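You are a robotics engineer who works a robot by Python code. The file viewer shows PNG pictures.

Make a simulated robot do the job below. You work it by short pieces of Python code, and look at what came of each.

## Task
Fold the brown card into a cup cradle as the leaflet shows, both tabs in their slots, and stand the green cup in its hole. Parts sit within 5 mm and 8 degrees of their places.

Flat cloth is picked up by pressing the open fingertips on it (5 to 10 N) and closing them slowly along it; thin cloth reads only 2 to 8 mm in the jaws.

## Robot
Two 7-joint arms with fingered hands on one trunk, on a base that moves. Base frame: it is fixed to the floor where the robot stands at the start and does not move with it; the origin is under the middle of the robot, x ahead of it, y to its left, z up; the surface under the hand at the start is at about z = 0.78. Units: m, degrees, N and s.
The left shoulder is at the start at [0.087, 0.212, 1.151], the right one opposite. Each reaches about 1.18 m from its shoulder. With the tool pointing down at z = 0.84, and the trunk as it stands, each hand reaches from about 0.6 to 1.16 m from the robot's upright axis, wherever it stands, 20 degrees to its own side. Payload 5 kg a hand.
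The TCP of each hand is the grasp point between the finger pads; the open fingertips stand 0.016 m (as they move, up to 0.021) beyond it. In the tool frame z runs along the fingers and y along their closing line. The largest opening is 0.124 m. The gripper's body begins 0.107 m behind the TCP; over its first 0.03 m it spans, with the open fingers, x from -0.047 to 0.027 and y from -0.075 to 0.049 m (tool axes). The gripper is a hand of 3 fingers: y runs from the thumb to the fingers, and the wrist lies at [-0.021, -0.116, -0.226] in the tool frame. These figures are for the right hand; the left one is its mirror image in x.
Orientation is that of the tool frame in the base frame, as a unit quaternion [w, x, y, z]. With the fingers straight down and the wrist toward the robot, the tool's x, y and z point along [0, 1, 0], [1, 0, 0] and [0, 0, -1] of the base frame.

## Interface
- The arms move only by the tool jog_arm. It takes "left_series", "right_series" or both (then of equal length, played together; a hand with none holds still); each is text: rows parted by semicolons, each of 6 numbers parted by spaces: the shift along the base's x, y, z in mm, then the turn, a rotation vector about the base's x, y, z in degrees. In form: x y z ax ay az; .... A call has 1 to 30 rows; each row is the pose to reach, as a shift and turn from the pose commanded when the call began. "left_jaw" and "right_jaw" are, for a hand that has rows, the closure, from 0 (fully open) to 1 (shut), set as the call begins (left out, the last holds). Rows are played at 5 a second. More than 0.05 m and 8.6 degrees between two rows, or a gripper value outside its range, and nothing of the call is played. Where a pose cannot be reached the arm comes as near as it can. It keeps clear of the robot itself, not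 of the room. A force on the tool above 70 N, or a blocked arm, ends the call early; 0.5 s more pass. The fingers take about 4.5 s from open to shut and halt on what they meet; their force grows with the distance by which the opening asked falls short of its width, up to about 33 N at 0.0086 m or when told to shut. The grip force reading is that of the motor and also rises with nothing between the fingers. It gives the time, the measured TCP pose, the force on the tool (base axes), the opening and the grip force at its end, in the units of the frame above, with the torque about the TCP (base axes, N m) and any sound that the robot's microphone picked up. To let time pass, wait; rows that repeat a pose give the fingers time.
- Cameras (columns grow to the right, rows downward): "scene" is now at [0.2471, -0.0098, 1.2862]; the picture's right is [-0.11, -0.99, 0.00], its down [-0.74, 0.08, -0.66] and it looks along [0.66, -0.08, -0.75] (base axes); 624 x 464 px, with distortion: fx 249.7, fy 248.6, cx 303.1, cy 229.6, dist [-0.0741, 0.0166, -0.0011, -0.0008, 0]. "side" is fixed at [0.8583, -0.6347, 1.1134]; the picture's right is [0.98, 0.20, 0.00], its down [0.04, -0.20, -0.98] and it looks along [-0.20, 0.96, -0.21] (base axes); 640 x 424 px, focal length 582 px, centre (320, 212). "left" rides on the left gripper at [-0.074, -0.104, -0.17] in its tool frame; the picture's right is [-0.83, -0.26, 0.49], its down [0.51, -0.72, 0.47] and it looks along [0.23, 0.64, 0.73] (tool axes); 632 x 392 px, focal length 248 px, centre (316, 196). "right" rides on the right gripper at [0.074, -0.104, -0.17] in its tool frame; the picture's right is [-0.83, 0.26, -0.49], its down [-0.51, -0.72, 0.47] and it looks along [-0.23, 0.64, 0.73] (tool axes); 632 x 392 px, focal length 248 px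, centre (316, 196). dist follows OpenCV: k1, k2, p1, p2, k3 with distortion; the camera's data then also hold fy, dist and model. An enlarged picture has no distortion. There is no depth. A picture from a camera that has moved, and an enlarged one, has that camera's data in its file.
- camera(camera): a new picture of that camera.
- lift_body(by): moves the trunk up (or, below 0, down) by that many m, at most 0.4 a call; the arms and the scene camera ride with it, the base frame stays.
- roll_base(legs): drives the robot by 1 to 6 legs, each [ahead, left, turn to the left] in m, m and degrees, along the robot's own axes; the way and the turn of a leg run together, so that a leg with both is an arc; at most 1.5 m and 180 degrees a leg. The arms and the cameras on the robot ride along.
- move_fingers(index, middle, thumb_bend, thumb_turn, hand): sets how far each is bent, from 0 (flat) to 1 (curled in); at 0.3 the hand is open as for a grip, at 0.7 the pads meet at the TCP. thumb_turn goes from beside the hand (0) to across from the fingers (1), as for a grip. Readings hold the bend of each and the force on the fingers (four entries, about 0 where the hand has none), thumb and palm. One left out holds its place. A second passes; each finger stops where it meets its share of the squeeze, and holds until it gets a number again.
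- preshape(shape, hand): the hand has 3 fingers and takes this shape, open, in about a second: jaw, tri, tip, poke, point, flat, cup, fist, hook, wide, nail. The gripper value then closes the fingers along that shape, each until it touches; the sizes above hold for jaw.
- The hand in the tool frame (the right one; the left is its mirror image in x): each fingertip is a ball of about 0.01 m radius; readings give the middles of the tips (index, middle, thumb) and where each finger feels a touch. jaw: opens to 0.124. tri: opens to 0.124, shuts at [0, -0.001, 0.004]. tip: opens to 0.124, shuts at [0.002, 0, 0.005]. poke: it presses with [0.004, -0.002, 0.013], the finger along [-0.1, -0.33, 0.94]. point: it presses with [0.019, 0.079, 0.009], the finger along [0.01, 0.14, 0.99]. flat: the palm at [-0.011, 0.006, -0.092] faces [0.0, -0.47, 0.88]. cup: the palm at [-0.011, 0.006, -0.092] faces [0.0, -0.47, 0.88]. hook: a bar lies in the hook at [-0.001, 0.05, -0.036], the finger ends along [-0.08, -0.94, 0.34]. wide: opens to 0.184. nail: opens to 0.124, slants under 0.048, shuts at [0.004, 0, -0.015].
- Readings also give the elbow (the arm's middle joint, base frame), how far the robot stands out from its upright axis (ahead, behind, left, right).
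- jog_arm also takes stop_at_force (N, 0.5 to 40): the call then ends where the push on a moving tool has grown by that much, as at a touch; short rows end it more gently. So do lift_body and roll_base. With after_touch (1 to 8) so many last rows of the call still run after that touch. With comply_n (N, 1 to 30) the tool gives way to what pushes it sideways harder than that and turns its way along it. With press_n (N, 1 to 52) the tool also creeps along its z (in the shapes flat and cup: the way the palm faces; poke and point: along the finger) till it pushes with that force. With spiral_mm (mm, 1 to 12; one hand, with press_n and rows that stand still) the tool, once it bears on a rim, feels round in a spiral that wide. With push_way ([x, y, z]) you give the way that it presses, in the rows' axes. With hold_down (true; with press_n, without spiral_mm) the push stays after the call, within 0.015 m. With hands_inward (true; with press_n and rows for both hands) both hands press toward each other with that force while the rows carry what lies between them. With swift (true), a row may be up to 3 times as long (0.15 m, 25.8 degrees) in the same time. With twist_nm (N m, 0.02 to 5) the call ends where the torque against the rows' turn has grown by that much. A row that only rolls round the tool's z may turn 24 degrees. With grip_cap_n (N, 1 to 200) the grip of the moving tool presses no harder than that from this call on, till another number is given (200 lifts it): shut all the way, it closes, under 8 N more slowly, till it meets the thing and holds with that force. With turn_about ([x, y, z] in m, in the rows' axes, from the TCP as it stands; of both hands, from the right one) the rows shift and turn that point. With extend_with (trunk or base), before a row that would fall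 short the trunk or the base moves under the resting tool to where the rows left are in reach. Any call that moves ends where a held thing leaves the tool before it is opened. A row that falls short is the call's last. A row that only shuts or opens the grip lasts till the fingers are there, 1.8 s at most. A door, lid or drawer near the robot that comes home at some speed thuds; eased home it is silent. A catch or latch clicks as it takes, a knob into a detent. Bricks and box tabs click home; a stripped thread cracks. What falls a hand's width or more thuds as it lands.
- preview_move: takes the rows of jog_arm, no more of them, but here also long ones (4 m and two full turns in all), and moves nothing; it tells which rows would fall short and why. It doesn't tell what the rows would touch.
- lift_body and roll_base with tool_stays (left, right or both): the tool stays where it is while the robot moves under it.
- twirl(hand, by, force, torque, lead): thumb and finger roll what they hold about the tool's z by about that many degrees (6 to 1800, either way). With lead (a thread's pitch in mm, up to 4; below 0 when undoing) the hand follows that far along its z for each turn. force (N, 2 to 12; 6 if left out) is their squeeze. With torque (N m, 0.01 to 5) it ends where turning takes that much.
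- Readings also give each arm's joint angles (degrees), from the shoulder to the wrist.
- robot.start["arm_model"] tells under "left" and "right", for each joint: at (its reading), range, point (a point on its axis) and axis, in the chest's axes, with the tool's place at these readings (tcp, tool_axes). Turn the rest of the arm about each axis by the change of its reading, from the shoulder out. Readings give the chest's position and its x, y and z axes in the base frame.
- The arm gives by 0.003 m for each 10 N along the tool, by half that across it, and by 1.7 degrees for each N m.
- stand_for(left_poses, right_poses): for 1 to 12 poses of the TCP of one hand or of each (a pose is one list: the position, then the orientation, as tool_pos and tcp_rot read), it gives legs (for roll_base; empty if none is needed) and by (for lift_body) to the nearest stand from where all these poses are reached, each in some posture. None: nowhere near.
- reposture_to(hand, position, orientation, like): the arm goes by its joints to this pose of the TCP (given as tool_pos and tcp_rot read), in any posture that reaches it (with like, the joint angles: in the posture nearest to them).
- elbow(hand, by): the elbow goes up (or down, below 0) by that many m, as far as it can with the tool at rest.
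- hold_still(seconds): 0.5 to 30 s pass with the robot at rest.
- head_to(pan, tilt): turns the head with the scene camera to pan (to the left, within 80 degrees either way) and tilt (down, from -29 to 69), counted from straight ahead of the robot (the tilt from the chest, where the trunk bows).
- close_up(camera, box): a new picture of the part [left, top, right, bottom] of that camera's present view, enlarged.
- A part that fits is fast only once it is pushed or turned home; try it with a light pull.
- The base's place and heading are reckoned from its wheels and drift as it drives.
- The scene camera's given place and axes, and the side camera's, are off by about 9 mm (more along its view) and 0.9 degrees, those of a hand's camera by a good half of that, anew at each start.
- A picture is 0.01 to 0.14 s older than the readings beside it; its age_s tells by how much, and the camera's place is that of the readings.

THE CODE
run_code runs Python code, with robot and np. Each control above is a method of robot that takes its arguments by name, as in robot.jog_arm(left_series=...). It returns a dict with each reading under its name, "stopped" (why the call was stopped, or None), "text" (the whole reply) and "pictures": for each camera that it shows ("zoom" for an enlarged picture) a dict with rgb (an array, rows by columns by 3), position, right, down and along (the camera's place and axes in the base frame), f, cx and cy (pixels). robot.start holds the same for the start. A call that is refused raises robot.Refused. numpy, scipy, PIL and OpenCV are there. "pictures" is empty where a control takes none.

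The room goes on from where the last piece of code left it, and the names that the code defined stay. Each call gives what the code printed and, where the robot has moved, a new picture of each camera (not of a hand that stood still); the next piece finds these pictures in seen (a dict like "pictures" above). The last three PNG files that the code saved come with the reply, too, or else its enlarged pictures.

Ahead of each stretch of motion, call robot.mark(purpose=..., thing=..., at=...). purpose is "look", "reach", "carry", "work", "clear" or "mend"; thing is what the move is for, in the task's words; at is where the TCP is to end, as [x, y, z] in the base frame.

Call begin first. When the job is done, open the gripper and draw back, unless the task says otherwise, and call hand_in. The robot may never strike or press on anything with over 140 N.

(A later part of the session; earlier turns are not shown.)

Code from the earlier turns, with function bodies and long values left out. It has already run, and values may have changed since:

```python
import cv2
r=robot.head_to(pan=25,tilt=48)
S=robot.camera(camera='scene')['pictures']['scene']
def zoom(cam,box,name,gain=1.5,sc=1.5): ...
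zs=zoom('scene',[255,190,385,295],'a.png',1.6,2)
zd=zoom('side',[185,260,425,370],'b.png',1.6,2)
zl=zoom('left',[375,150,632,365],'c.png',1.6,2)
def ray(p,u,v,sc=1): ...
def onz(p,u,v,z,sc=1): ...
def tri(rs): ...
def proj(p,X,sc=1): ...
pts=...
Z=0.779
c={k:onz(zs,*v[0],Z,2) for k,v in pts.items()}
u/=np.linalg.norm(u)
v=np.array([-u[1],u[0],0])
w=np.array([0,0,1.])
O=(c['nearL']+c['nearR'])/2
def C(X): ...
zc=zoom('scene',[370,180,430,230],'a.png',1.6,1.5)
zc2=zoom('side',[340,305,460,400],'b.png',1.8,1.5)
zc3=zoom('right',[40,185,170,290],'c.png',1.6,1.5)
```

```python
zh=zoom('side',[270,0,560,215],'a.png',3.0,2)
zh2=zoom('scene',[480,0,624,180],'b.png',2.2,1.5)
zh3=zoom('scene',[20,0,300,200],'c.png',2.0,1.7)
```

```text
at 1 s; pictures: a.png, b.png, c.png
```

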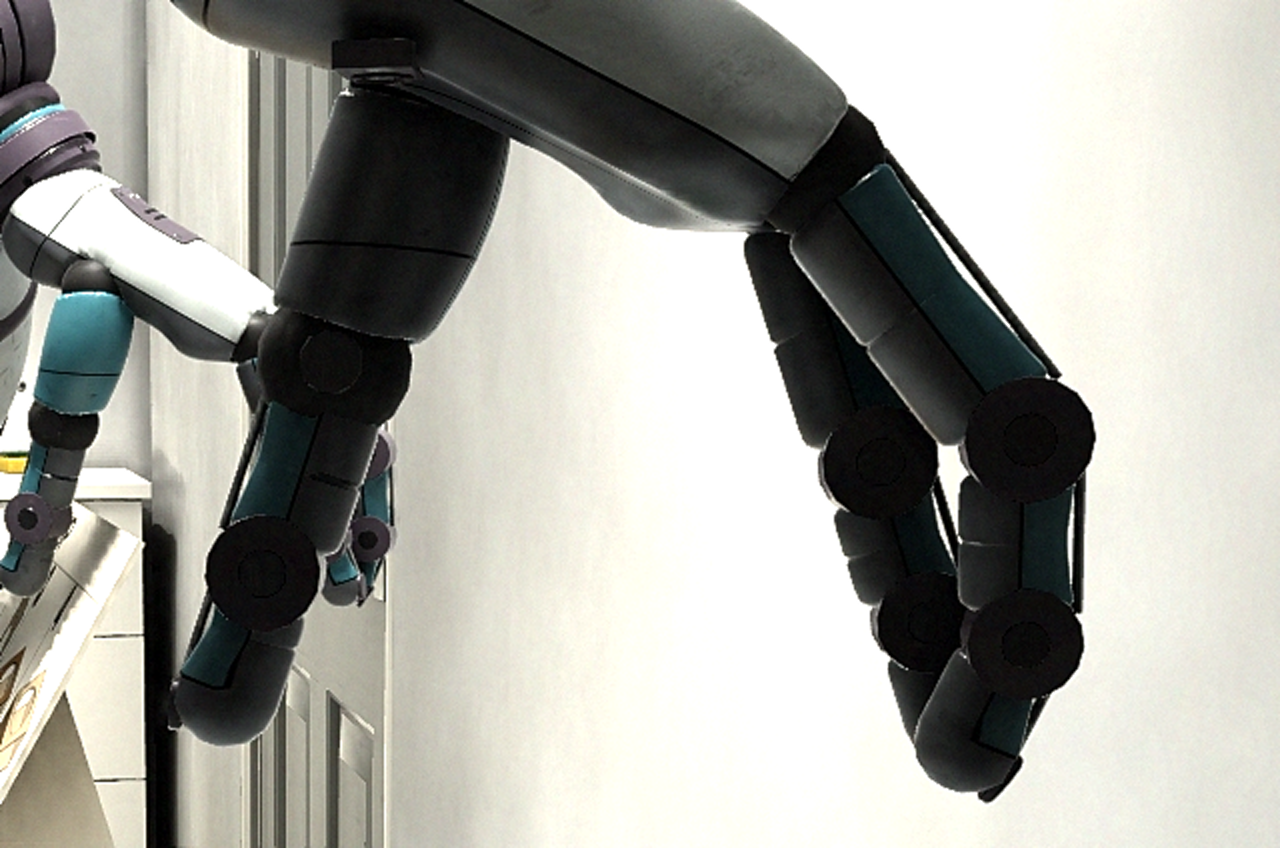

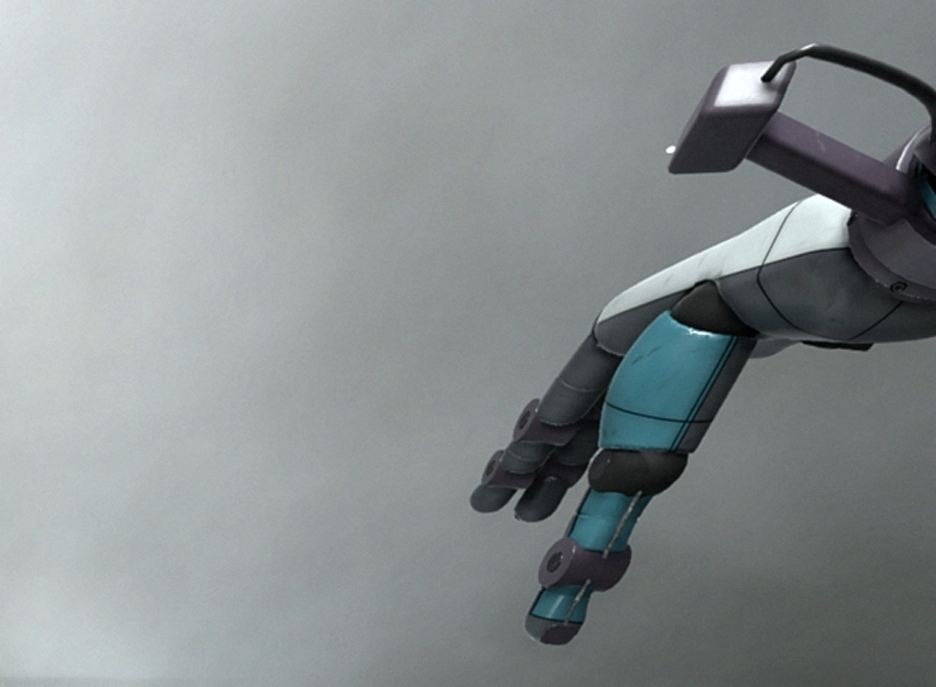

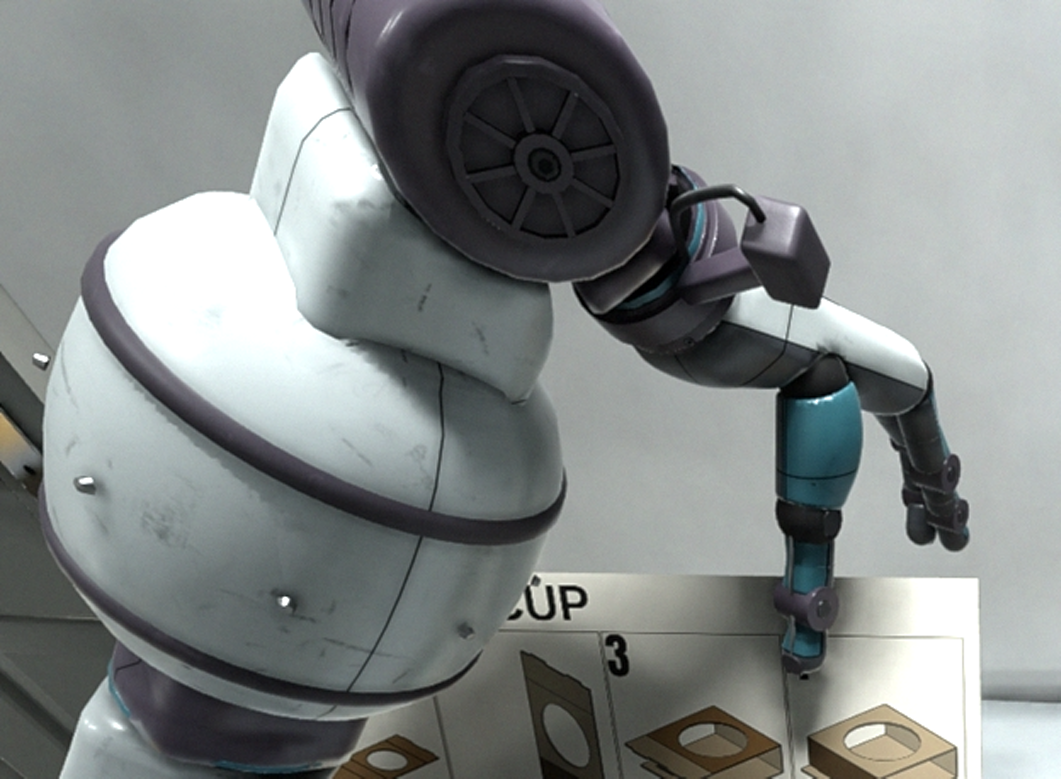

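```python
from scipy.spatial.transform import Rotation as Rot, Slerp
from scipy.optimize import least_squares
st=r
def Rq(q): return Rot.from_quat([q[1],q[2],q[3],q[0]]).as_matrix()
def qR(R):
    q=Rot.from_matrix(R).as_quat(); return [float(q[3]),float(q[0]),float(q[1]),float(q[2])]
def pose(s,h): return np.array(s[h+'_tool_pos']),Rq(s[h+'_tcp_rot'])
p,R=pose(st,'right')
def ontool(pic,uv,x,sc):
    o,d=ray(pic,*uv,sc); o=R.T@(o-p); d=R.T@d
    return (o+d*(x-o[0])/d[0])*1000
for k,uv,x in [('mtip',(965,742),-.016),('mdip',(1025,642),-.016),('mpip',(1030,438),-.016),('mmcp',(826,172),-.016),('ttip',(228,695),0),('tip',(262,573),0),('tmcp',(332,362),0),('tcmc',(425,100),0),('ipip',(880,460),.012),('idip',(925,622),.011)]:
    print(k,ontool(zh,uv,x,2))
AM=robot.start['arm_model']
def fk(h,q,full=False):
    m=AM[h];Rr=np.eye(3);t=np.zeros(3);P=[]
    for i in range(7):
        a=np.array(m['axis'][i]);a/=np.linalg.norm(a);pt=np.array(m['point'][i])
        P.append(Rr@pt+t)
        Ri=cv2.Rodrigues(a*np.radians(q[i]-m['at'][i]))[0]
        t=t+Rr@(pt-Ri@pt);Rr=Rr@Ri
    pp=Rr@np.array(m['tcp'])+t;RR=Rr@np.array(m['tool_axes']).T
    return (pp,RR,np.array(P)) if full else (pp,RR)
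def chest(s): return np.array(s['chest position']),np.array(s['chest axes']).T
cp,cR=chest(st)
for h in('left','right'):
    pp,RR,P=fk(h,st[h+'_joint angles'],True);print(cp+cR@pp);Pw=cp+P@cR.T;print(Pw)
    print([proj(S,x).round() for x in Pw[3:]])
    e,wr=Pw[4],Pw[5]
    for pic in (S,robot.start['pictures']['scene']):
        print([(round(s,2),proj(pic,wr+(e-wr)*s/np.linalg.norm(e-wr)).round(),round((wr+(e-wr)*s/np.linalg.norm(e-wr)-pic['position'])@pic['along'],3)) for s in (0,.05,.1,.15,.2)])
# cup rim
def fitrim(obs):
    def res(x):
        out=[]
        for pic,sc,uvs in obs:
            for uv in uvs:
                X=onz(pic,*uv,x[2],sc);out.append(np.hypot(X[0]-x[0],X[1]-x[1])-x[3])
        return out
    s=least_squares(res,[.83,.03,.83,.04]);return s.x,np.abs(s.fun).max()
o1=(zc,1.5,[(254,250),(430,145),(683,320),(500,421),(340,372),(600,196),(300,180),(640,398)])
o2=(zc2,1.5,[(237,192),(470,101),(719,210),(490,300),(330,272),(640,276),(330,120),(620,127)])
o3=(zc3,1.5,[(221,305),(490,104),(705,260),(410,456),(280,407),(620,388),(320,160),(650,153)])
for ob in([o1,o2],[o1,o3],[o2,o3],[o1,o2,o3]):
    x,e=fitrim(ob);print(x,e,C(x[:3]))
```

```text
mtip [-16.      77.5366   8.8151]
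mdip [-16.      86.8338  -9.7453]
mpip [-16.      85.3651 -45.9663]
mmcp [-16.      48.0505 -91.9276]
ttip [  0.     -64.0264   6.5507]
tip [  0.     -56.9754 -18.0994]
tmcp [  0.     -43.0342 -59.1288]
tcmc [   0.      -25.505  -107.3043]
ipip [ 12.      61.3196 -40.6496]
idip [11.     71.268  -9.9308]
[0.611  0.3285 1.028 ]
[[0.0876 0.1277 1.1523]
 [0.0876 0.2115 1.1523]
 [0.1403 0.3257 1.0831]
 [0.2934 0.5894 0.9401]
 [0.3786 0.526  1.0402]
 [0.4955 0.35   1.2536]
 [0.5285 0.35   1.2097]]
[array([ 52., 241.]), array([ 78., 182.]), array([149.,  14.]), array([183.,  52.])]
[(0, array([149.,  14.]), np.float64(0.268)), (0.05, array([133.,  52.]), np.float64(0.291)), (0.1, array([118.,  85.]), np.float64(0.314)), (0.15, array([106., 114.]), np.float64(0.337)), (0.2, array([ 95., 139.]), np.float64(0.36))]
[(0, array([-424.,  -20.]), np.float64(0.161)), (0.05, array([-390.,   75.]), np.float64(0.173)), (0.1, array([-372.,  150.]), np.float64(0.184)), (0.15, array([-364.,  213.]), np.float64(0.196)), (0.2, array([-364.,  268.]), np.float64(0.207))]
[ 0.8221 -0.1881  1.0527]
[[ 0.0876 -0.1282  1.1523]
 [ 0.0876 -0.2119  1.1523]
 [ 0.19   -0.3089  1.1257]
 [ 0.4533 -0.5137  1.0789]
 [ 0.5549 -0.4292  1.1405]
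 [ 0.7062 -0.2095  1.2782]
 [ 0.7394 -0.2095  1.2342]]
[array([9262., 2767.]), array([2085.,  328.]), array([790., -39.]), array([673.,  38.])]
[(0, array([790., -39.]), np.float64(0.22)), (0.05, array([856.,  -5.]), np.float64(0.211)), (0.1, array([945.,  30.]), np.float64(0.203)), (0.15, array([1072.,   71.]), np.float64(0.194)), (0.2, array([1263.,  122.]), np.float64(0.186))]
[(0, array([408., -23.]), np.float64(0.324)), (0.05, array([435.,   1.]), np.float64(0.327)), (0.1, array([462.,  24.]), np.float64(0.33)), (0.15, array([487.,  48.]), np.float64(0.334)), (0.2, array([512.,  71.]), np.float64(0.337))]
[0.8225 0.0095 0.8332 0.0422] 0.0036692015256183028 [ 253.626  -216.6929   54.2276]
[0.8158 0.0105 0.8402 0.0416] 0.0017594667580104265 [ 247.6412 -213.3912   61.1722]
[0.8186 0.0131 0.8309 0.0421] 0.0022923671784161534 [ 251.1556 -211.9582   51.9488]
[0.8207 0.0105 0.8331 0.0422] 0.0051975148666406484 [ 252.2231 -215.1143   54.0954]
at 1 s; pictures: none, as the robot has not moved
```

```python
def rot(a,deg):
    a=np.array(a,float);return cv2.Rodrigues(a/np.linalg.norm(a)*np.radians(deg))[0]
RC=np.stack([u,v,w],1)
def W(c): return O+RC@np.array(c,float)/1000
U,V,Wz=np.eye(3)
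def Rf(a): return rot(-V,a)
R_nail=np.stack([-U,V,-Wz],1)
def dirv(a): return np.array([np.cos(np.radians(a)),0,np.sin(np.radians(a))])
def Rside(psi,phi,tilt=10):
    e=dirv(psi);n=dirv(psi+90);ph=np.radians(phi)
    z=np.cos(ph)*V+np.sin(ph)*e;x=np.cross(n,z)
    return np.stack([x,n,z],1)@rot([0,0,1],tilt)
print(Rside(270,25))
B=np.array([124.4,0,-1.5])
def chain(t1,t2,t3,s=20):
    Cc=B+37.4*dirv(t1);D=Cc+112*dirv(t1+t2);return Cc,D,D+s*dirv(t1+t2+t3)
def ik(h,pc,Rc,q0,ch,reg=0.002):
    cp,cR=ch;pt=cR.T@(W(pc)-cp);Rt=cR.T@RC@Rc
    rg=np.array(AM[h]['range']);q0=np.clip(q0,rg[:,0]+.01,rg[:,1]-.01)
    def res(q):
        pp,RR=fk(h,q);m=np.maximum(0,15-np.minimum(q-rg[:,0],rg[:,1]-q))
        return np.r_[(pp-pt)*10,Rot.from_matrix(RR@Rt.T).as_rotvec()*2,reg*np.radians(q-q0)*10,m*0.0005]
    s=least_squares(res,q0,bounds=(rg[:,0],rg[:,1]),max_nfev=40);return s.x,np.linalg.norm(s.fun[:3])*100,np.degrees(np.linalg.norm(s.fun[3:6])/2)
def interp(a,b,n):
    sl=Slerp([0,1],Rot.from_matrix([a[1],b[1]]));return [(np.array(a[0])*(1-t)+np.array(b[0])*t,sl(t).as_matrix()) for t in np.linspace(0,1,n+1)[1:]]
def cpose(s,h):
    p,R=pose(s,h);return C(p),RC.T@R
def sim(h,keys,ch,q=None,start=None):
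    q=np.array(st[h+'_joint angles']) if q is None else q;cur=start or cpose(st,h)
    for name,k in keys:
        for pp in interp(cur,k,4): q,e1,e2=ik(h,*pp,q,ch)
        cur=k;P=fk(h,q,True)[2]@ch[1].T+ch[0];wr=C(P[5]);el=C(P[3]);f=C(P[4]);bulb=wr+(f-wr)/np.linalg.norm(f-wr)*120
        cam=k[0]+k[1]@np.array([74*(1 if h=='right' else -1),-104,-170])
        print(name,q.round(),'err',round(e1),round(e2),'wr',wr.round(),'bulb',bulb.round(),'el',el.round(),'cam',cam.round())
    return q
keys=[('N0',(np.array([218,-50,0.]),R_nail))]
for a,b in((50,35),(110,65)): keys.append((f'N{a}',(B+94*dirv(a)-50*V,Rf(b)@R_nail)))
for t,ph in(((90,0,0),0),((110,5,5),24),((95,40,30),24),((85,60,60),24),((82,80,90),24),((90,90,90),24)):
    keys.append((str(t),(chain(*t)[2]-48*V,Rside(sum(t),ph))))
Rdown=np.stack([V,U,-Wz],1)
keys+=[('cup',(np.array([252,-215,45.]),Rdown)),('place',(np.array([70,0,45.]),Rdown))]
ch=chest(st)
for dx in (0,-0.15):
    print('dx',dx);c2=(ch[0]+[dx,0,0],ch[1]);sim('right',keys,c2)
    Rl=np.stack([U,-V,-Wz],1)
    for az,al in((0,45),(30,45),(90,0)):
        sim('left',[(f'L{az},{al}',(np.array([30,10,10.]),Rf(al)@rot(Wz,az)@Rl))],c2)
```

```text
[[ 0.1736  0.9848 -0.    ]
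 [ 0.4162 -0.0734  0.9063]
 [ 0.8925 -0.1574 -0.4226]]
dx 0
N0 [ 143.    0. -147.   79. -164.  -39. -109.] err 3 4 wr [ 228. -178.  219.] bulb [ 153. -219.  303.] el [ -75. -314.  511.] cam [ 144. -154.  170.]
N50 [ 148.   17. -135.  109. -155.    3. -146.] err 0 0 wr [  73. -166.  268.] bulb [  22. -242.  345.] el [-147. -430.  547.] cam [  27. -154.  167.]
N110 [ 127.   36. -113.  130. -164.   33. -172.] err 11 11 wr [ -77. -156.  250.] bulb [-106. -267.  286.] el [-219. -552.  389.] cam [ -93. -154.   92.]
(90, 0, 0) [ 117.   17. -109.   65. -164. -103. -172.] err 23 21 wr [ 266. -267.  153.] bulb [ 168. -320.  197.] el [-113. -431.  312.] cam [ 214. -218.   77.]
(110, 5, 5) [  97.   17.  -86.   67. -164. -115. -172.] err 58 51 wr [ 228. -223.   60.] bulb [ 128. -284.   87.] el [-153. -419.  172.] cam [ 208. -166.   65.]
(95, 40, 30) [  96.   19.  -83.   73. -164. -115. -172.] err 109 93 wr [ 209. -212.   76.] bulb [ 111. -279.   96.] el [-166. -431.  164.] cam [ 193. -166.  167.]
(85, 60, 60) [  89.   19.  -73.   78. -164. -115. -172.] err 160 129 wr [ 189. -201.   80.] bulb [  90. -268.   86.] el [-191. -424.  121.] cam [ 118. -166.  237.]
(82, 80, 90) [  43.  -23.   -5.   98. -164. -115. -172.] err 288 152 wr [  69. -152.   65.] bulb [ -39. -117.   25.] el [-341.  -33.  -52.] cam [ -21. -166.  224.]
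(90, 90, 90) [  41.  -23.   -2.   98. -164. -115. -172.] err 314 163 wr [  51. -177.   38.] bulb [ -56. -135.    4.] el [-356.  -30.  -57.] cam [ -77. -166.  168.]
cup [ 66.  -9. -11.  98.   2. -95.  -5.] err 0 0 wr [ 136. -236.  270.] bulb [  48. -226.  190.] el [-212. -195.   -0.] cam [ 148. -141.  215.]
place [  50.  -12.  -37.  123.  -11. -108.   12.] err 0 0 wr [-46. -21. 270.] bulb [-113.  -45.  174.] el [-321. -118.  -63.] cam [-34.  74. 215.]
L0,45 [ 49.  59. -45. 144.  16. -58. -11.] err 20 2 wr [-90. 126. 177.] bulb [-95. 244. 156.] el [-138.  563.  121.] cam [-143.  114.   78.]
L30,45 [ 38.  54. -47. 144. -24. -59.  26.] err 22 2 wr [-147.  119.  117.] bulb [-154.  238.   98.] el [-194.  558.   75.] cam [-172.   63.   48.]
L90,0 [  63.   43.  -50.  142.   17. -114.   79.] err 0 0 wr [-86.  31. 235.] bulb [-74. 139. 184.] el [-70. 440.  64.] cam [-74. -64. 180.]
dx -0.15
N0 [ 129.   -4. -147.   43. -164.  -60. -108.] err 6 10 wr [ 211. -197.  207.] bulb [ 107. -213.  266.] el [-188. -235.  396.] cam [ 144. -154.  170.]
N50 [ 145.    9. -141.   83. -156.  -17. -141.] err 0 0 wr [  73. -166.  268.] bulb [  -7. -213.  343.] el [-247. -322.  531.] cam [  27. -154.  167.]
N110 [ 129.   33. -115.  110. -164.   15. -172.] err 7 8 wr [ -85. -161.  234.] bulb [-146. -254.  280.] el [-339. -482.  402.] cam [ -93. -154.   92.]
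(90, 0, 0) [ 114.    5. -107.   31. -164. -115. -172.] err 14 15 wr [ 215. -280.  168.] bulb [ 101. -291.  202.] el [-211. -287.  289.] cam [ 214. -218.   77.]
(110, 5, 5) [ 102.   12.  -87.   47. -164. -115. -172.] err 45 47 wr [ 160. -255.   85.] bulb [  48. -286.  115.] el [-258. -336.  206.] cam [ 208. -166.   65.]
(95, 40, 30) [ 103.   15.  -88.   53. -164. -115. -172.] err 91 91 wr [ 149. -249.  101.] bulb [  39. -287.  130.] el [-266. -356.  216.] cam [ 193. -166.  167.]
(85, 60, 60) [ 109.   14.  -95.   52. -164. -115. -172.] err 128 130 wr [ 163. -245.  139.] bulb [  54. -283.  170.] el [-250. -353.  257.] cam [ 118. -166.  237.]
(82, 80, 90) [ 119.  -21. -147.    2. -164. -115. -172.] err 211 164 wr [ 265. -104.  305.] bulb [ 145. -108.  316.] el [-178.  -97.  315.] cam [ -21. -166.  224.]
(90, 90, 90) [ 118.  -21. -147.    2. -164. -115. -172.] err 219 180 wr [ 263. -101.  283.] bulb [ 144. -105.  297.] el [-180.  -95.  304.] cam [ -77. -166.  168.]
cup [ 113.   -2. -147.    2. -164.  -61.  -44.] err 61 32 wr [ 212. -390.  209.] bulb [  99. -356.  232.] el [-203. -245.  265.] cam [ 148. -141.  215.]
place [ 111.  -13. -147.    2. -164.  -84.  -33.] err 135 59 wr [ 240. -217.  170.] bulb [ 124. -206.  198.] el [-192. -154.  246.] cam [-34.  74. 215.]
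L0,45 [ 60.  50. -45. 129.  25. -58. -21.] err 0 0 wr [-114.  126.  184.] bulb [-136.  240.  155.] el [-225.  546.   95.] cam [-143.  114.   78.]
L30,45 [ 50.  46. -41. 131.  -4. -56.  13.] err 0 0 wr [-157.  121.  142.] bulb [-182.  234.  109.] el [-274.  537.   46.] cam [-172.   63.   48.]
L90,0 [  67.   34.  -42.  122.   16. -106.   65.] err 0 0 wr [-86.  31. 235.] bulb [-104.  136.  180.] el [-184.  422.   51.] cam [-74. -64. 180.]
at 1 s; pictures: none, as the robot has not moved
```

```python
for dx,dz in ((0,0),(-0.08,0),(-0.05,0.08)):
    print('dx',dx,dz);c2=(ch[0]+[dx,0,dz],ch[1]);sim('right',keys,c2,q=np.array([108.3,42.5,-54.2,102.7,54.6,-93.6,47.2]))
```

```text
dx 0 0
N0 [ 94.  12. -63.  77.  88. -80. -56.] err 0 0 wr [ 239. -166.  225.] bulb [ 142. -232.  202.] el [-139. -386.  160.] cam [ 144. -154.  170.]
N50 [ 87.  25. -60. 109.  65. -61. -52.] err 0 0 wr [  73. -166.  267.] bulb [   1. -252.  226.] el [-222. -466.  129.] cam [  27. -154.  167.]
N110 [ 69.  35. -58. 132.  31. -45. -52.] err 0 0 wr [-103. -166.  202.] bulb [-165. -258.  156.] el [-359. -496.   54.] cam [ -93. -154.   92.]
(90, 0, 0) [  82.   11.  -41.   72.  139. -109. -154.] err 0 0 wr [ 242. -273.  169.] bulb [ 130. -303.  138.] el [-183. -363.   81.] cam [ 214. -218.   77.]
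(110, 5, 5) [  68.    7.  -28.   86.  132. -115. -172.] err 17 11 wr [ 167. -265.  143.] bulb [  58. -282.   95.] el [-249. -317.   -0.] cam [ 208. -166.   65.]
(95, 40, 30) [  67.   11.  -27.  110.  109. -115. -172.] err 63 38 wr [  65. -242.  279.] bulb [ -17. -273.  198.] el [-264. -347.    2.] cam [ 193. -166.  167.]
(85, 60, 60) [ 149.   23. -143.  110.   -4.   35. -128.] err 0 0 wr [  50. -254.  237.] bulb [  -4. -318.  323.] el [-179. -469.  549.] cam [ 118. -166.  237.]
(82, 80, 90) [ 138.   36. -138.  124.  -30.   -8. -148.] err 0 0 wr [ -67. -254.  174.] bulb [-104. -341.  248.] el [-233. -555.  454.] cam [ -21. -166.  224.]
(90, 90, 90) [ 125.   42. -132.  124.  -44.  -20. -158.] err 0 0 wr [-105. -254.  107.] bulb [-140. -348.  172.] el [-262. -582.  361.] cam [ -77. -166.  168.]
cup [ 141.   24. -127.   98. -118.   39. -107.] err 0 0 wr [ 136. -236.  270.] bulb [  62. -308.  332.] el [-163. -480.  489.] cam [ 148. -141.  215.]
place [ 139.   13. -119.  123. -132.   65.  -74.] err 0 0 wr [-46. -21. 270.] bulb [ -53. -126.  329.] el [-107. -403.  488.] cam [-34.  74. 215.]
dx -0.08 0
N0 [ 98.   5. -60.  58.  88. -83. -67.] err 0 0 wr [ 239. -166.  225.] bulb [ 130. -212.  209.] el [-178. -311.  187.] cam [ 144. -154.  170.]
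N50 [ 89.  21. -57.  96.  70. -62. -63.] err 0 0 wr [  73. -166.  267.] bulb [ -13. -238.  226.] el [-270. -413.  134.] cam [  27. -154.  167.]
N110 [ 71.  32. -53. 121.  42. -43. -63.] err 0 0 wr [-103. -166.  202.] bulb [-178. -248.  156.] el [-405. -455.   55.] cam [ -93. -154.   92.]
(90, 0, 0) [  95.    8.  -53.   50.  147. -115. -165.] err 0 0 wr [ 242. -274.  169.] bulb [ 124. -296.  162.] el [-197. -331.  166.] cam [ 214. -218.   77.]
(110, 5, 5) [  74.    6.  -27.   75.  132. -115. -172.] err 26 16 wr [ 142. -270.  145.] bulb [  29. -281.  106.] el [-286. -296.   32.] cam [ 208. -166.   65.]
(95, 40, 30) [  71.   10.  -25.  100.  108. -115. -172.] err 70 44 wr [  45. -246.  276.] bulb [ -46. -269.  201.] el [-311. -319.   22.] cam [ 193. -166.  167.]
(85, 60, 60) [ 146.   21. -141.   97.   -5.   44. -128.] err 0 0 wr [  50. -254.  237.] bulb [ -20. -309.  318.] el [-235. -434.  524.] cam [ 118. -166.  237.]
(82, 80, 90) [ 134.   37. -131.  113.  -29.    3. -149.] err 0 0 wr [ -67. -254.  174.] bulb [-124. -335.  242.] el [-305. -529.  428.] cam [ -21. -166.  224.]
(90, 90, 90) [ 118.   43. -120.  114.  -44.   -8. -158.] err 0 0 wr [-105. -254.  107.] bulb [-163. -343.  164.] el [-344. -556.  327.] cam [ -77. -166.  168.]
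cup [ 143.   15. -137.   83. -101.   28. -118.] err 0 0 wr [ 136. -236.  270.] bulb [  51. -285.  340.] el [-201. -394.  510.] cam [ 148. -141.  215.]
place [ 144.   11. -126.  113. -127.   52.  -78.] err 0 0 wr [-46. -21. 270.] bulb [ -74. -114.  341.] el [-184. -355.  527.] cam [-34.  74. 215.]
dx -0.05 0.08
N0 [ 93.   7. -63.  61.  87. -77. -68.] err 0 0 wr [ 239. -166.  225.] bulb [ 131. -217.  220.] el [-173. -328.  228.] cam [ 144. -154.  170.]
N50 [ 84.  23. -61.  98.  66. -56. -63.] err 0 0 wr [  73. -166.  267.] bulb [ -15. -243.  239.] el [-273. -429.  183.] cam [  27. -154.  167.]
N110 [ 64.  33. -57. 120.  36. -36. -64.] err 0 0 wr [-103. -166.  202.] bulb [-183. -249.  170.] el [-421. -460.  109.] cam [ -93. -154.   92.]
(90, 0, 0) [  88.    9.  -52.   52.  141. -115. -170.] err 0 0 wr [ 242. -274.  169.] bulb [ 124. -297.  170.] el [-195. -337.  199.] cam [ 214. -218.   77.]
(110, 5, 5) [  67.    7.  -27.   77.  127. -115. -172.] err 33 21 wr [ 134. -272.  158.] bulb [  19. -282.  126.] el [-301. -296.   75.] cam [ 208. -166.   65.]
(95, 40, 30) [  67.   12.  -29.  102.  102. -115. -172.] err 77 49 wr [  51. -232.  304.] bulb [ -43. -262.  236.] el [-317. -331.   78.] cam [ 193. -166.  167.]
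(85, 60, 60) [ 137.   23. -139.   99.  -13.   38. -126.] err 0 0 wr [  50. -254.  237.] bulb [ -10. -317.  320.] el [-200. -462.  537.] cam [ 118. -166.  237.]
(82, 80, 90) [ 125.   36. -130.  112.  -38.   -2. -147.] err 0 0 wr [ -67. -254.  174.] bulb [-115. -338.  245.] el [-272. -540.  444.] cam [ -21. -166.  224.]
(90, 90, 90) [ 108.   42. -118.  111.  -55.  -10. -155.] err 0 0 wr [-105. -254.  107.] bulb [-159. -344.  167.] el [-325. -559.  342.] cam [ -77. -166.  168.]
cup [ 131.   21. -126.   86. -120.   35. -112.] err 0 0 wr [ 136. -236.  270.] bulb [  57. -300.  334.] el [-181. -447.  497.] cam [ 148. -141.  215.]
place [ 128.   14. -119.  114. -139.   63.  -80.] err 0 0 wr [-46. -21. 270.] bulb [ -64. -126.  326.] el [-147. -399.  480.] cam [-34.  74. 215.]
at 1 s; pictures: none, as the robot has not moved
```

```python
def ik_el(h,pc,Rc,elz,ch,q0):
    cp,cR=ch;pt=cR.T@(W(pc)-cp);Rt=cR.T@RC@Rc
    def res(q):
        pp,RR,P=fk(h,q,True)
        return np.r_[(pp-pt)*10,Rot.from_matrix(RR@Rt.T).as_rotvec()*2,((cp+cR@P[3])[2]-O[2]-elz/1000)*1]
    s=least_squares(res,q0,max_nfev=60);q=s.x.copy();q=(q+180)%360-180;return q,np.linalg.norm(s.fun)
def flip(q):
    q=q.copy();q[4]+=180;q[5]*=-1;q[6]+=180;return (q+180)%360-180
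for elz in (100,200,300):
    print('elbow',elz);q=np.array(st['right_joint angles']);cur=cpose(st,'right')
    for name,k in [('start',cur)]+keys:
        for pp in interp(cur,k,3): q,e=ik_el('right',*pp,elz,ch,q)
        cur=k;print(name,q.round(),flip(q)[4:].round(),round(e,3))
```

```text
elbow 100
start [  86.   -0.   -0.  103.  180.  118. -180.] [  -0. -118.    0.] 0.012
N0 [ 73. -37.  16.  77. 178. 121.  82.] [  -2. -121.  -98.] 0.0
N50 [ 58. -49.  14. 109. 176. 112.  55.] [  -4. -112. -125.] 0.0
N110 [  31.  -56.    8.  132. -165.  103.   28.] [  15. -103. -152.] 0.0
(90, 0, 0) [ 77. -32.  29.  72. -92. 153.  51.] [  88. -153. -129.] 0.0
(110, 5, 5) [ 74. -39.  36.  79. -73. 168.  38.] [ 107. -168. -142.] 0.0
(95, 40, 30) [  70.  -42.   30.   94.  149.  169. -129.] [ -31. -169.   51.] 0.0
(85, 60, 60) [  64.  -47.   28.  110.  153.  149. -154.] [ -27. -149.   26.] 0.0
(82, 80, 90) [ 52. -54.  32. 124. 178. 125. 179.] [  -2. -125.   -1.] 0.0
(90, 90, 90) [  48.  -55.   39.  124. -168.  118.  163.] [  12. -118.  -17.] 0.0
cup [ 70. -41.  23.  98. 152.  88. 141.] [-28. -88. -39.] 0.0
place [ 23. -54. -20. 123. 139.  84. 146.] [-41. -84. -34.] 0.0
elbow 200
start [  95.   31.  -32.  103. -140.  106. -145.] [  40. -106.   35.] 0.0
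N0 [100.  15. -72.  77. -84.  73. 124.] [ 96. -73. -56.] 0.0
N50 [  98.   29.  -73.  109. -111.   51.  133.] [ 69. -51. -47.] 0.0
N110 [  95.   42.  -86.  132. -166.   36.  161.] [ 14. -36. -19.] 0.0
(90, 0, 0) [ 100.   21.  -76.   72.  164.  -99. -173.] [-16.  99.   7.] 0.0
(110, 5, 5) [ 100.   24.  -83.   78.  162. -103.  144.] [-18. 103. -36.] 0.0
(95, 40, 30) [ 98.  31. -75.  94. 131. -91. 120.] [-49.  91. -60.] 0.0
(85, 60, 60) [ 95.  39. -73. 110. 107. -71. 103.] [-73.  71. -77.] 0.0
(82, 80, 90) [ 91.  49. -81. 124.  70. -34.  92.] [-110.   34.  -88.] 0.0
(90, 90, 90) [ 91.  51. -92. 124.  35. -17. 108.] [-145.   17.  -72.] 0.0
cup [ 98.  29. -68.  98.  44. -73.  43.] [-136.   73. -137.] 0.0
place [100.  20. -83. 123.  35. -92.  75.] [-145.   92. -105.] 0.0
elbow 300
start [ 108.   43.  -54.  103. -125.   94. -133.] [ 55. -94.  47.] 0.0
N0 [114.  16. -95.  77. -64.  59. 120.] [116. -59. -60.] 0.0
N50 [ 113.   31.  -91.  109. -107.   38.  139.] [ 73. -38. -41.] 0.0
N110 [ 113.   41. -106.  132.  178.   34. -174.] [ -2. -34.   6.] 0.0
(90, 0, 0) [ 115.   21. -102.   72. -178.  -97.  171.] [ 2. 97. -9.] 0.0
(110, 5, 5) [ 115.   23. -108.   78.  177. -100.  129.] [ -3. 100. -51.] 0.0
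(95, 40, 30) [113.  32. -97.  94. 144. -81. 109.] [-36.  81. -71.] 0.0
(85, 60, 60) [112.  41. -94. 110. 118. -58.  97.] [-62.  58. -83.] 0.0
(82, 80, 90) [ 112.   48. -106.  124.   66.  -21.  104.] [-114.   21.  -76.] 0.0
(90, 90, 90) [ 113.   47. -118.  124.  -19.  -14.  172.] [161.  14.  -8.] 0.0
cup [113.  32. -89.  98.  52. -62.  54.] [-128.   62. -126.] 0.0
place [114.  21. -96. 123.  41. -84.  86.] [-139.   84.  -94.] 0.0
at 1 s; pictures: none, as the robot has not moved
```

```python
def P7(k): return [float(x) for x in W(k[0])]+qR(RC@k[1])
Lk=[(np.array([uu,0,12.]),Rf(45)@rot(Wz,10)@Rl) for uu in (30,-3)]
Rk=[k for n,k in keys]
print(robot.stand_for(left_poses=[P7(k) for k in Lk],right_poses=[P7(k) for k in Rk])['text'])
for dx,dz in ((0,0.12),(-0.06,0.12),(-0.12,0.12)):
  c2=(ch[0]+[dx,0,dz],ch[1]);print(dx,dz)
  for elz in (270,):
    q=np.array(st['right_joint angles']);cur=cpose(st,'right')
    for name,k in keys:
        for pp in interp(cur,k,3): q,e=ik_el('right',*pp,elz,c2,q)
        cur=k;print(name,(q if q[5]>0 else flip(q)).round(),round(e,3))
  sim('left',[('L',k) for k in Lk],c2)
print(cpose(st,'left'),cpose(st,'right'))
```

```text
legs: [[0.0, 0.075, 0.0], [0.0, 0.0, 15.0]]
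by: 0.0
0 0.12
N0 [ 94.  13. -75.  69. -86.  68. 116.] 0.0
N50 [  91.   29.  -78.  103. -116.   43.  128.] 0.0
N110 [ 88.  41. -92. 123. 175.  28. 170.] 0.0
(90, 0, 0) [ 93.  17. -78.  61. -22. 104.  -2.] 0.0
(110, 5, 5) [ 94.  20. -86.  68. -24. 107. -46.] 0.0
(95, 40, 30) [ 91.  29. -78.  87. -55.  90. -69.] 0.0
(85, 60, 60) [ 88.  38. -77. 104. -79.  66. -85.] 0.0
(82, 80, 90) [  84.   46.  -85.  115. -112.   27.  -96.] 0.0
(90, 90, 90) [  84.   47.  -96.  113. -166.    8.  -59.] 0.0
cup [  91.   29.  -72.   92. -143.   64. -136.] 0.0
place [  94.   21.  -91.  118. -155.   83. -103.] 0.0
L [ 32.  50. -44. 136. -11. -49.  -1.] err 0 0 wr [-129.  118.  172.] bulb [-151.  235.  163.] el [-229.  549.  168.] cam [-155.   90.   68.]
L [ 28.  49. -44. 138. -15. -50.  -0.] err 0 0 wr [-162.  118.  172.] bulb [-181.  236.  161.] el [-250.  552.  162.] cam [-188.   90.   68.]
-0.06 0.12
N0 [ 93.   6. -68.  54. -89.  74. 107.] 0.0
N50 [  92.   26.  -75.   94. -108.   43.  118.] 0.0
N110 [  88.   39.  -88.  116. -175.   22.  161.] 0.0
(90, 0, 0) [ 94.   9. -69.  43. -30. 115.  -1.] 0.0
(110, 5, 5) [ 94.  14. -82.  52. -27. 116. -46.] 0.0
(95, 40, 30) [ 92.  24. -75.  76. -56.  96. -73.] 0.0
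(85, 60, 60) [ 89.  34. -74.  94. -76.  70. -90.] 0.0
(82, 80, 90) [  85.   43.  -83.  107. -100.   28. -108.] 0.0
(90, 90, 90) [  86.   44.  -93.  106. -118.    6. -105.] 0.0
cup [  92.   24.  -69.   81. -140.   61. -143.] 0.0
place [  94.   21.  -87.  111. -153.   79. -109.] 0.0
L [ 40.  49. -45. 130.  -4. -48.  -3.] err 0 0 wr [-129.  118.  172.] bulb [-154.  235.  163.] el [-244.  546.  165.] cam [-155.   90.   68.]
L [ 37.  48. -46. 133.  -8. -50.  -2.] err 0 0 wr [-162.  118.  172.] bulb [-184.  235.  160.] el [-262.  549.  159.] cam [-188.   90.   68.]
-0.12 0.12
N0 [  90.  -15.  -10.   31. -143.   90.   88.] 0.0
N50 [ 76. -49.  46.  83. 168.  95.  39.] 0.0
N110 [  61.  -60.   49.  108. -170.   96.    6.] 0.0
(90, 0, 0) [  98.  -13.   40.   12. -143.  138.  -10.] 0.112
(110, 5, 5) [  91.  -21.   52.   28. -170.  155.  -59.] 0.0
(95, 40, 30) [  87.  -36.   57.   62.  138.  145. -132.] 0.0
(85, 60, 60) [  82.  -45.   57.   84.  142.  126. -163.] 0.0
(82, 80, 90) [ 77. -51.  67.  99. 166. 109. 161.] 0.0
(90, 90, 90) [ 78. -51.  78.  98. 177. 105. 142.] 0.0
cup [ 85. -38.  48.  69. 147.  64. 136.] 0.0
place [ 44. -62.  17. 103. 143.  64. 135.] 0.0
L [ 47.  47. -47. 124.   1. -46.  -5.] err 0 0 wr [-129.  118.  172.] bulb [-159.  233.  162.] el [-265.  539.  163.] cam [-155.   90.   68.]
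L [ 44.  47. -47. 127.  -2. -48.  -4.] err 0 0 wr [-162.  118.  172.] bulb [-188.  234.  160.] el [-282.  544.  156.] cam [-188.   90.   68.]
(array([163.5221, 156.8112, 248.2   ]), array([[ 0.3426,  0.9395,  0.001 ],
       [ 0.9395, -0.3426,  0.0027],
       [ 0.0028,  0.    , -1.    ]])) (array([ 185.3913, -401.1471,  273.5   ]), array([[ 0.3439,  0.939 ,  0.0018],
       [ 0.939 , -0.3439,  0.0008],
       [ 0.0014,  0.0014, -1.    ]]))
at 1 s; pictures: scene, side
```

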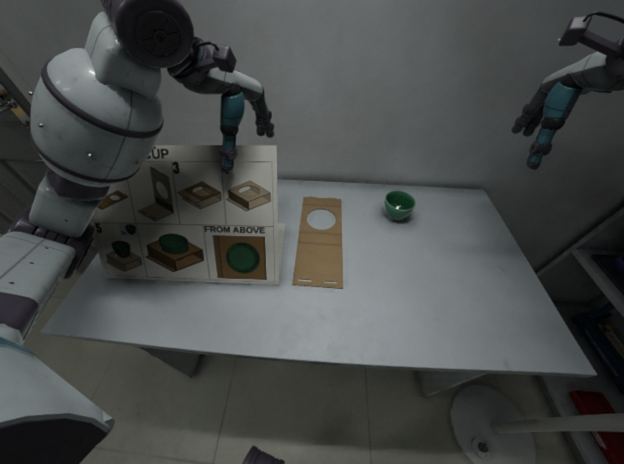

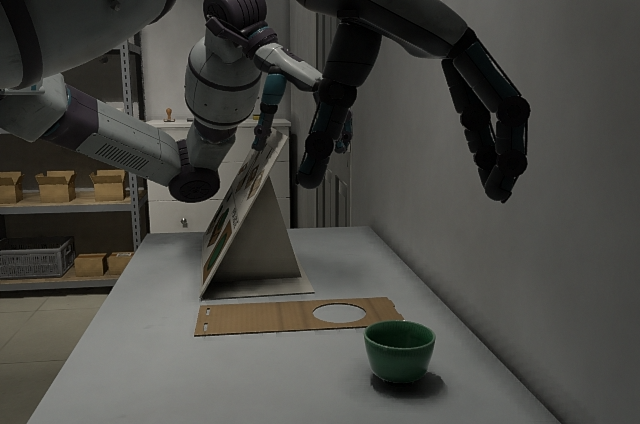

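```python
for hd,dx,dy in ((20,0,0),(20,-0.04,0),(25,-0.03,-0.03)):
  Rz=rot([0,0,1],hd);c2=(Rz@ch[0]+[dx,dy,0],Rz@ch[1]);print(hd,dx,dy)
  for elz in (210,):
    q=np.array(st['right_joint angles']);cur=cpose(st,'right')
    for name,k in keys:
        for pp in interp(cur,k,3): q,e=ik_el('right',*pp,elz,c2,q)
        cur=k;print(name,(q if q[5]>0 else flip(q)).round(),round(e,3))
  sim('left',[('L',k) for k in Lk],c2)
```

```text
20 0 0
N0 [ 95.  42. -67.  92. -83.  68. 130.] 0.0
N50 [  87.   54.  -61.  121. -115.   50.  140.] 0.0
N110 [  75.   65.  -67.  141. -173.   38.  166.] 0.0
(90, 0, 0) [ 92.  49. -68.  87. -14.  92.   4.] 0.0
(110, 5, 5) [ 91.  51. -74.  93. -17.  97. -38.] 0.0
(95, 40, 30) [ 85.  57. -61. 107. -48.  86. -59.] 0.0
(85, 60, 60) [ 75.  63. -51. 121. -74.  68. -75.] 0.0
(82, 80, 90) [  54.   70.  -44.  134. -115.   33.  -85.] 0.0
(90, 90, 90) [  50.   72.  -52.  133. -154.   16.  -67.] 0.0
cup [  86.   55.  -55.  110. -135.   74. -131.] 0.0
place [  96.   43.  -77.  134. -145.   96.  -98.] 0.0
L [ 65.  38. -65. 138.   9. -62. -10.] err 0 0 wr [-129.  118.  172.] bulb [-143.  230.  132.] el [-208.  535.   45.] cam [-155.   90.   68.]
L [ 63.  38. -66. 142.   6. -65.  -9.] err 0 0 wr [-162.  118.  172.] bulb [-171.  229.  129.] el [-223.  535.   35.] cam [-188.   90.   68.]
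20 -0.04 0
N0 [ 96.  40. -66.  85. -82.  70. 126.] 0.0
N50 [  88.   53.  -60.  115. -110.   50.  134.] 0.0
N110 [  75.   65.  -64.  137. -167.   34.  161.] 0.0
(90, 0, 0) [ 93.  46. -68.  79. -14.  97.   5.] 0.0
(110, 5, 5) [ 93.  49. -74.  86. -17. 101. -38.] 0.0
(95, 40, 30) [ 87.  55. -61. 100. -47.  90. -61.] 0.0
(85, 60, 60) [ 78.  62. -52. 116. -72.  70. -78.] 0.0
(82, 80, 90) [  59.   69.  -47.  129. -107.   34.  -92.] 0.0
(90, 90, 90) [  55.   71.  -54.  128. -140.   15.  -79.] 0.0
cup [  87.   53.  -55.  104. -134.   72. -135.] 0.0
place [  95.   44.  -74.  130. -144.   93. -102.] 0.0
L [ 68.  35. -64. 134.  12. -61. -11.] err 0 0 wr [-129.  118.  172.] bulb [-147.  230.  133.] el [-224.  532.   49.] cam [-155.   90.   68.]
L [ 66.  36. -65. 137.   9. -63. -10.] err 0 0 wr [-162.  118.  172.] bulb [-175.  229.  130.] el [-238.  533.   39.] cam [-188.   90.   68.]
25 -0.03 -0.03
N0 [ 94.  44. -64.  88. -83.  69. 129.] 0.0
N50 [  85.   56.  -57.  118. -114.   50.  139.] 0.0
N110 [  71.   66.  -61.  139. -172.   38.  166.] 0.0
(90, 0, 0) [ 90.  51. -65.  83. -14.  93.   5.] 0.0
(110, 5, 5) [ 89.  53. -71.  89. -17.  98. -38.] 0.0
(95, 40, 30) [ 83.  59. -57. 104. -48.  86. -59.] 0.0
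(85, 60, 60) [ 71.  65. -46. 119. -74.  68. -75.] 0.0
(82, 80, 90) [  49.   71.  -38.  131. -115.   33.  -84.] 0.0
(90, 90, 90) [  45.   72.  -45.  131. -156.   17.  -64.] 0.0
cup [  83.   57.  -51.  107. -135.   74. -132.] 0.0
place [  94.   46.  -73.  131. -145.   95.  -99.] 0.0
L [ 68.  34. -64. 132.  16. -58. -16.] err 0 0 wr [-129.  118.  172.] bulb [-157.  227.  132.] el [-262.  521.   46.] cam [-155.   90.   68.]
L [ 66.  35. -65. 136.  13. -60. -15.] err 0 0 wr [-162.  118.  172.] bulb [-186.  227.  129.] el [-278.  524.   37.] cam [-188.   90.   68.]
at 1 s; pictures: none, as the robot has not moved
```

```python
def show(s,hs=('left','right')):
    global st; st=s
    print('t',s['clock'],'stopped:',s['stopped'])
    for l in s['text'].split('\n'):
        if not l.startswith(('left_','right_','clock','trunk','robot x','stands','chest','head')): print('  >',l)
    for h in hs:
        p,R=cpose(s,h)
        print(h,'tcp',p.round(1),'F',(RC.T@np.array(s[h+'_force'])).round(1),'T',(RC.T@np.array(s[h+'_ft_torque'])).round(2),'open',s[h+'_opening'],'grip',s[h+'_grip_force'],s[h+'_shape'],s[h+'_bend'],'ff',s[h+'_finger forces'])
        print('   q',s[h+'_joint angles'],'elbow',C(np.array(s[h+'_elbow'])).round())
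        T=np.array(s[h+'_fingertips'])*1000
        print('   tips tool',T.round(1).tolist(),'card',(p+T@R.T).round(1).tolist())
        for k in s:
            if k.startswith(h) and k not in robot.start: print('   ',k,s[k])
robot.mark(purpose='reach',thing='brown card',at=[float(x) for x in W([30,0,12])])
show(robot.lift_body(by=0.08))
print(st['chest position'],st['chest axes'],st['trunk travel left (down, up)'],st['head pan, tilt'])
```

```text
t 2.9 stopped: None
left tcp [164.8 155.2 326.3] F [-0.2 -0.2  0.1] T [-0.    0.02 -0.01] open 0.1234 grip 0.1 jaw [0.3, 0.3, 0.3, 0.97] ff [0.0, 0.0, 0.0, 0.1, 0.0, 0.0]
   q [68.6, 57.2, -13.0, 129.9, 59.3, -104.6, 40.9] elbow [-55. 536. 269.]
   tips tool [[-8.7, 70.0, 3.5], [15.9, 70.5, 5.0], [0.3, -72.1, 2.2]] card [[227.6, 122.9, 322.4], [236.5, 145.9, 320.9], [97.2, 180.2, 324.5]]
right tcp [ 186.5 -401.4  352.5] F [ 0.4 -0.  -0.3] T [ 0.    0.04 -0.05] open 0.1239 grip 0.0 jaw [0.3, 0.3, 0.3, 0.97] ff [0.0, 0.0, 0.0, 0.0, 0.0, 0.0]
   q [109.6, 44.1, -62.7, 100.5, -121.8, 88.6, -131.0] elbow [-291. -585.  414.]
   tips tool [[9.7, 70.8, 4.4], [-15.7, 71.6, 4.9], [-0.1, -72.3, 2.0]] card [[256.3, -416.6, 348.3], [248.4, -440.7, 347.8], [118.5, -376.8, 350.3]]
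[0.0573, 0.0009, 1.2379] [[0.8825, 0.0, -0.4704], [0.0, 1.0, 0.0], [0.4704, 0.0, 0.8825]] [-0.424, 0.14] [25.0, 48.0]
at 3 s; pictures: scene, right, left, side
```

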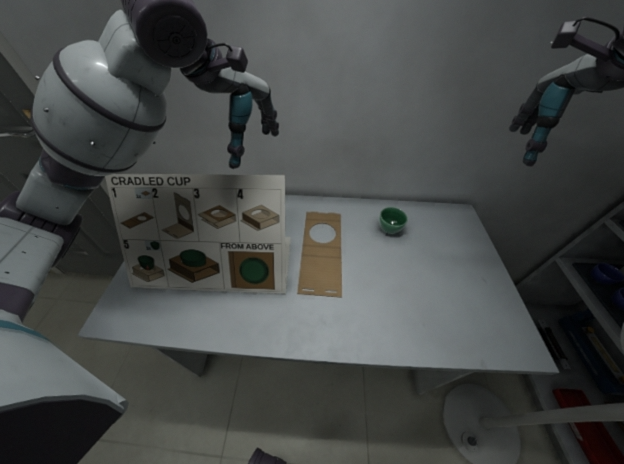

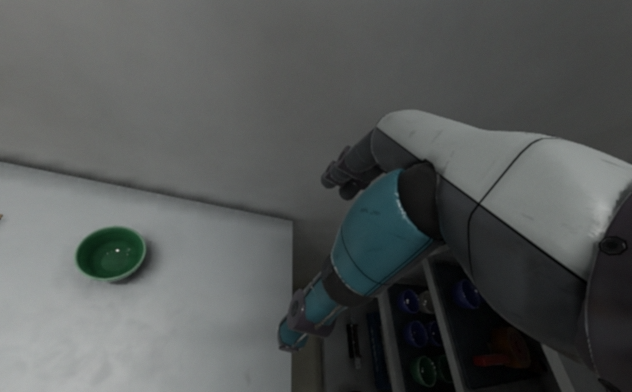

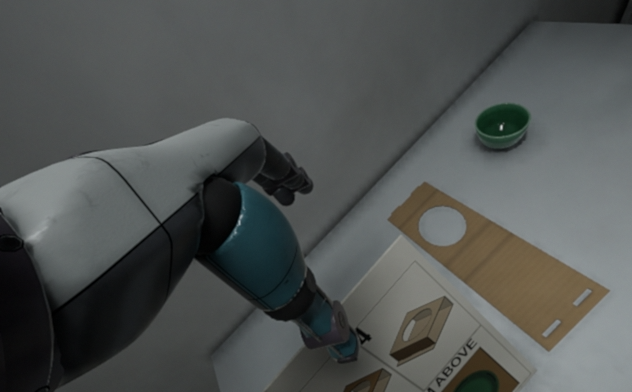

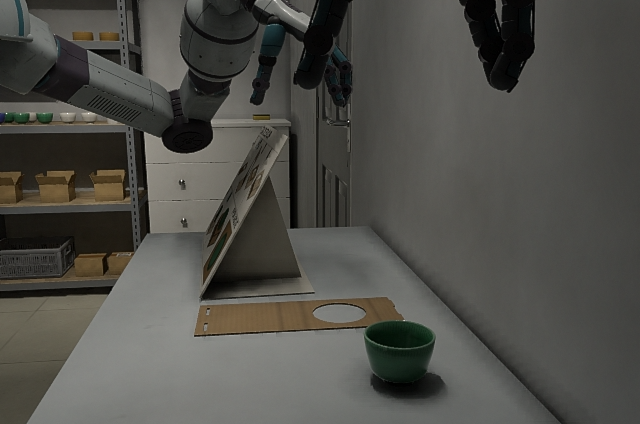

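```python
z1=zoom('scene',[100,165,295,300],'a.png',2.0,2)
ch=chest(st)
cmd={h:cpose(st,h) for h in('left','right')}
def ang(Ra,Rb): return np.degrees(np.linalg.norm(Rot.from_matrix(Rb@Ra.T).as_rotvec()))
def dens(start,ks,dp=40,da=8):
    out=[];cur=start
    for k in ks:
        n=max(1,int(np.ceil(max(np.linalg.norm(k[0]-cur[0])/dp,ang(cur[1],k[1])/da))))
        out+=interp(cur,k,n);cur=k
    return out
def rows(h,ps):
    p0,R0=cmd[h]
    return '; '.join(' '.join('%.2f'%x for x in np.r_[RC@(p-p0),RC@np.degrees(Rot.from_matrix(R@R0.T).as_rotvec())]) for p,R in ps)
def prev(**kw): print(robot.preview_move(**{h+'_series':rows(h,ps) for h,ps in kw.items()})['text'])
RL=Rf(45)@rot(Wz,10)@Rl
ps=dens(cmd['left'],[(np.array([30,0,60.]),RL),(np.array([30,0,12.]),RL),(np.array([-3,0,12.]),RL)])
print(len(ps));prev(left=ps)
for hd,dx,dy in ((0,0,0),(20,-0.04,0)):
  Rz=rot([0,0,1],hd);c2=(Rz@ch[0]+[dx,dy,0],Rz@ch[1]);print(hd,dx,dy)
  for elz in (250,):
    q=np.array(st['right_joint angles']);cur=cpose(st,'right')
    for name,k in keys:
        for pp in interp(cur,k,3): q,e=ik_el('right',*pp,elz,c2,q)
        cur=k;print(name,(q if q[5]>0 else flip(q)).round(),round(e,3))
  sim('left',[('L',k) for k in Lk],c2)
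```

```text
13
left hand would fall short: row 5, 6, 7, 8, 9, 10, 11, 12, 13 (row 5: joint 4 at its end (1 is at the shoulder); short by 0.021 m and 4.0 degrees; another posture of the arm reaches the last pose; with extend_with the robot looks for a place from which the rows are in reach)
left fingertips at the last pose, as now bent (base frame): [[0.535, 0.06, 0.793], [0.551, 0.07, 0.81], [0.475, 0.19, 0.782]]
0 0 0
N0 [ 92.  13. -75.  70. -84.  70. 117.] 0.0
N50 [  90.   29.  -77.  104. -113.   45.  128.] 0.0
N110 [  87.   41.  -91.  125. -177.   29.  166.] 0.0
(90, 0, 0) [ 92.  18. -78.  63. -19. 103.   0.] 0.0
(110, 5, 5) [ 92.  21. -86.  70. -21. 107. -43.] 0.0
(95, 40, 30) [ 90.  29. -78.  88. -52.  91. -67.] 0.0
(85, 60, 60) [ 87.  38. -76. 105. -76.  68. -84.] 0.0
(82, 80, 90) [  83.   47.  -85.  117. -109.   29.  -95.] 0.0
(90, 90, 90) [  83.   48.  -95.  116. -154.   10.  -68.] 0.0
cup [  89.   29.  -71.   93. -139.   66. -137.] 0.0
place [  92.   21.  -88.  119. -151.   85. -104.] 0.0
L [ 36.  54. -49. 139.  -7. -54.   3.] err 0 0 wr [-129.  118.  172.] bulb [-139.  237.  159.] el [-190.  556.  153.] cam [-155.   90.   68.]
L [ 33.  53. -50. 142. -11. -56.   3.] err 0 0 wr [-162.  118.  172.] bulb [-168.  237.  157.] el [-206.  558.  144.] cam [-188.   90.   68.]
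20 -0.04 0
N0 [ 86.  37. -66.  78. -84.  68. 120.] 0.0
N50 [  77.   51.  -61.  110. -113.   45.  129.] 0.0
N110 [  64.   62.  -65.  130. -178.   28.  164.] 0.0
(90, 0, 0) [ 84.  42. -67.  71. -19. 101.   0.] 0.0
(110, 5, 5) [ 84.  44. -74.  77. -22. 105. -43.] 0.0
(95, 40, 30) [ 77.  51. -61.  94. -52.  90. -67.] 0.0
(85, 60, 60) [ 67.  58. -53. 110. -76.  68. -84.] 0.0
(82, 80, 90) [  51.   65.  -50.  121. -108.   29.  -99.] 0.0
(90, 90, 90) [  50.   66.  -59.  120. -143.    9.  -81.] 0.0
cup [  77.   51.  -55.   99. -139.   66. -136.] 0.0
place [  84.   44.  -77.  125. -152.   86. -103.] 0.0
L [ 62.  37. -70. 126.   6. -52.  -8.] err 0 0 wr [-129.  118.  172.] bulb [-155.  233.  151.] el [-251.  540.  119.] cam [-155.   90.   68.]
L [ 59.  37. -70. 130.   2. -54.  -7.] err 0 0 wr [-162.  118.  172.] bulb [-184.  233.  148.] el [-268.  543.  110.] cam [-188.   90.   68.]
at 3 s; pictures: scene, side, a.png
```

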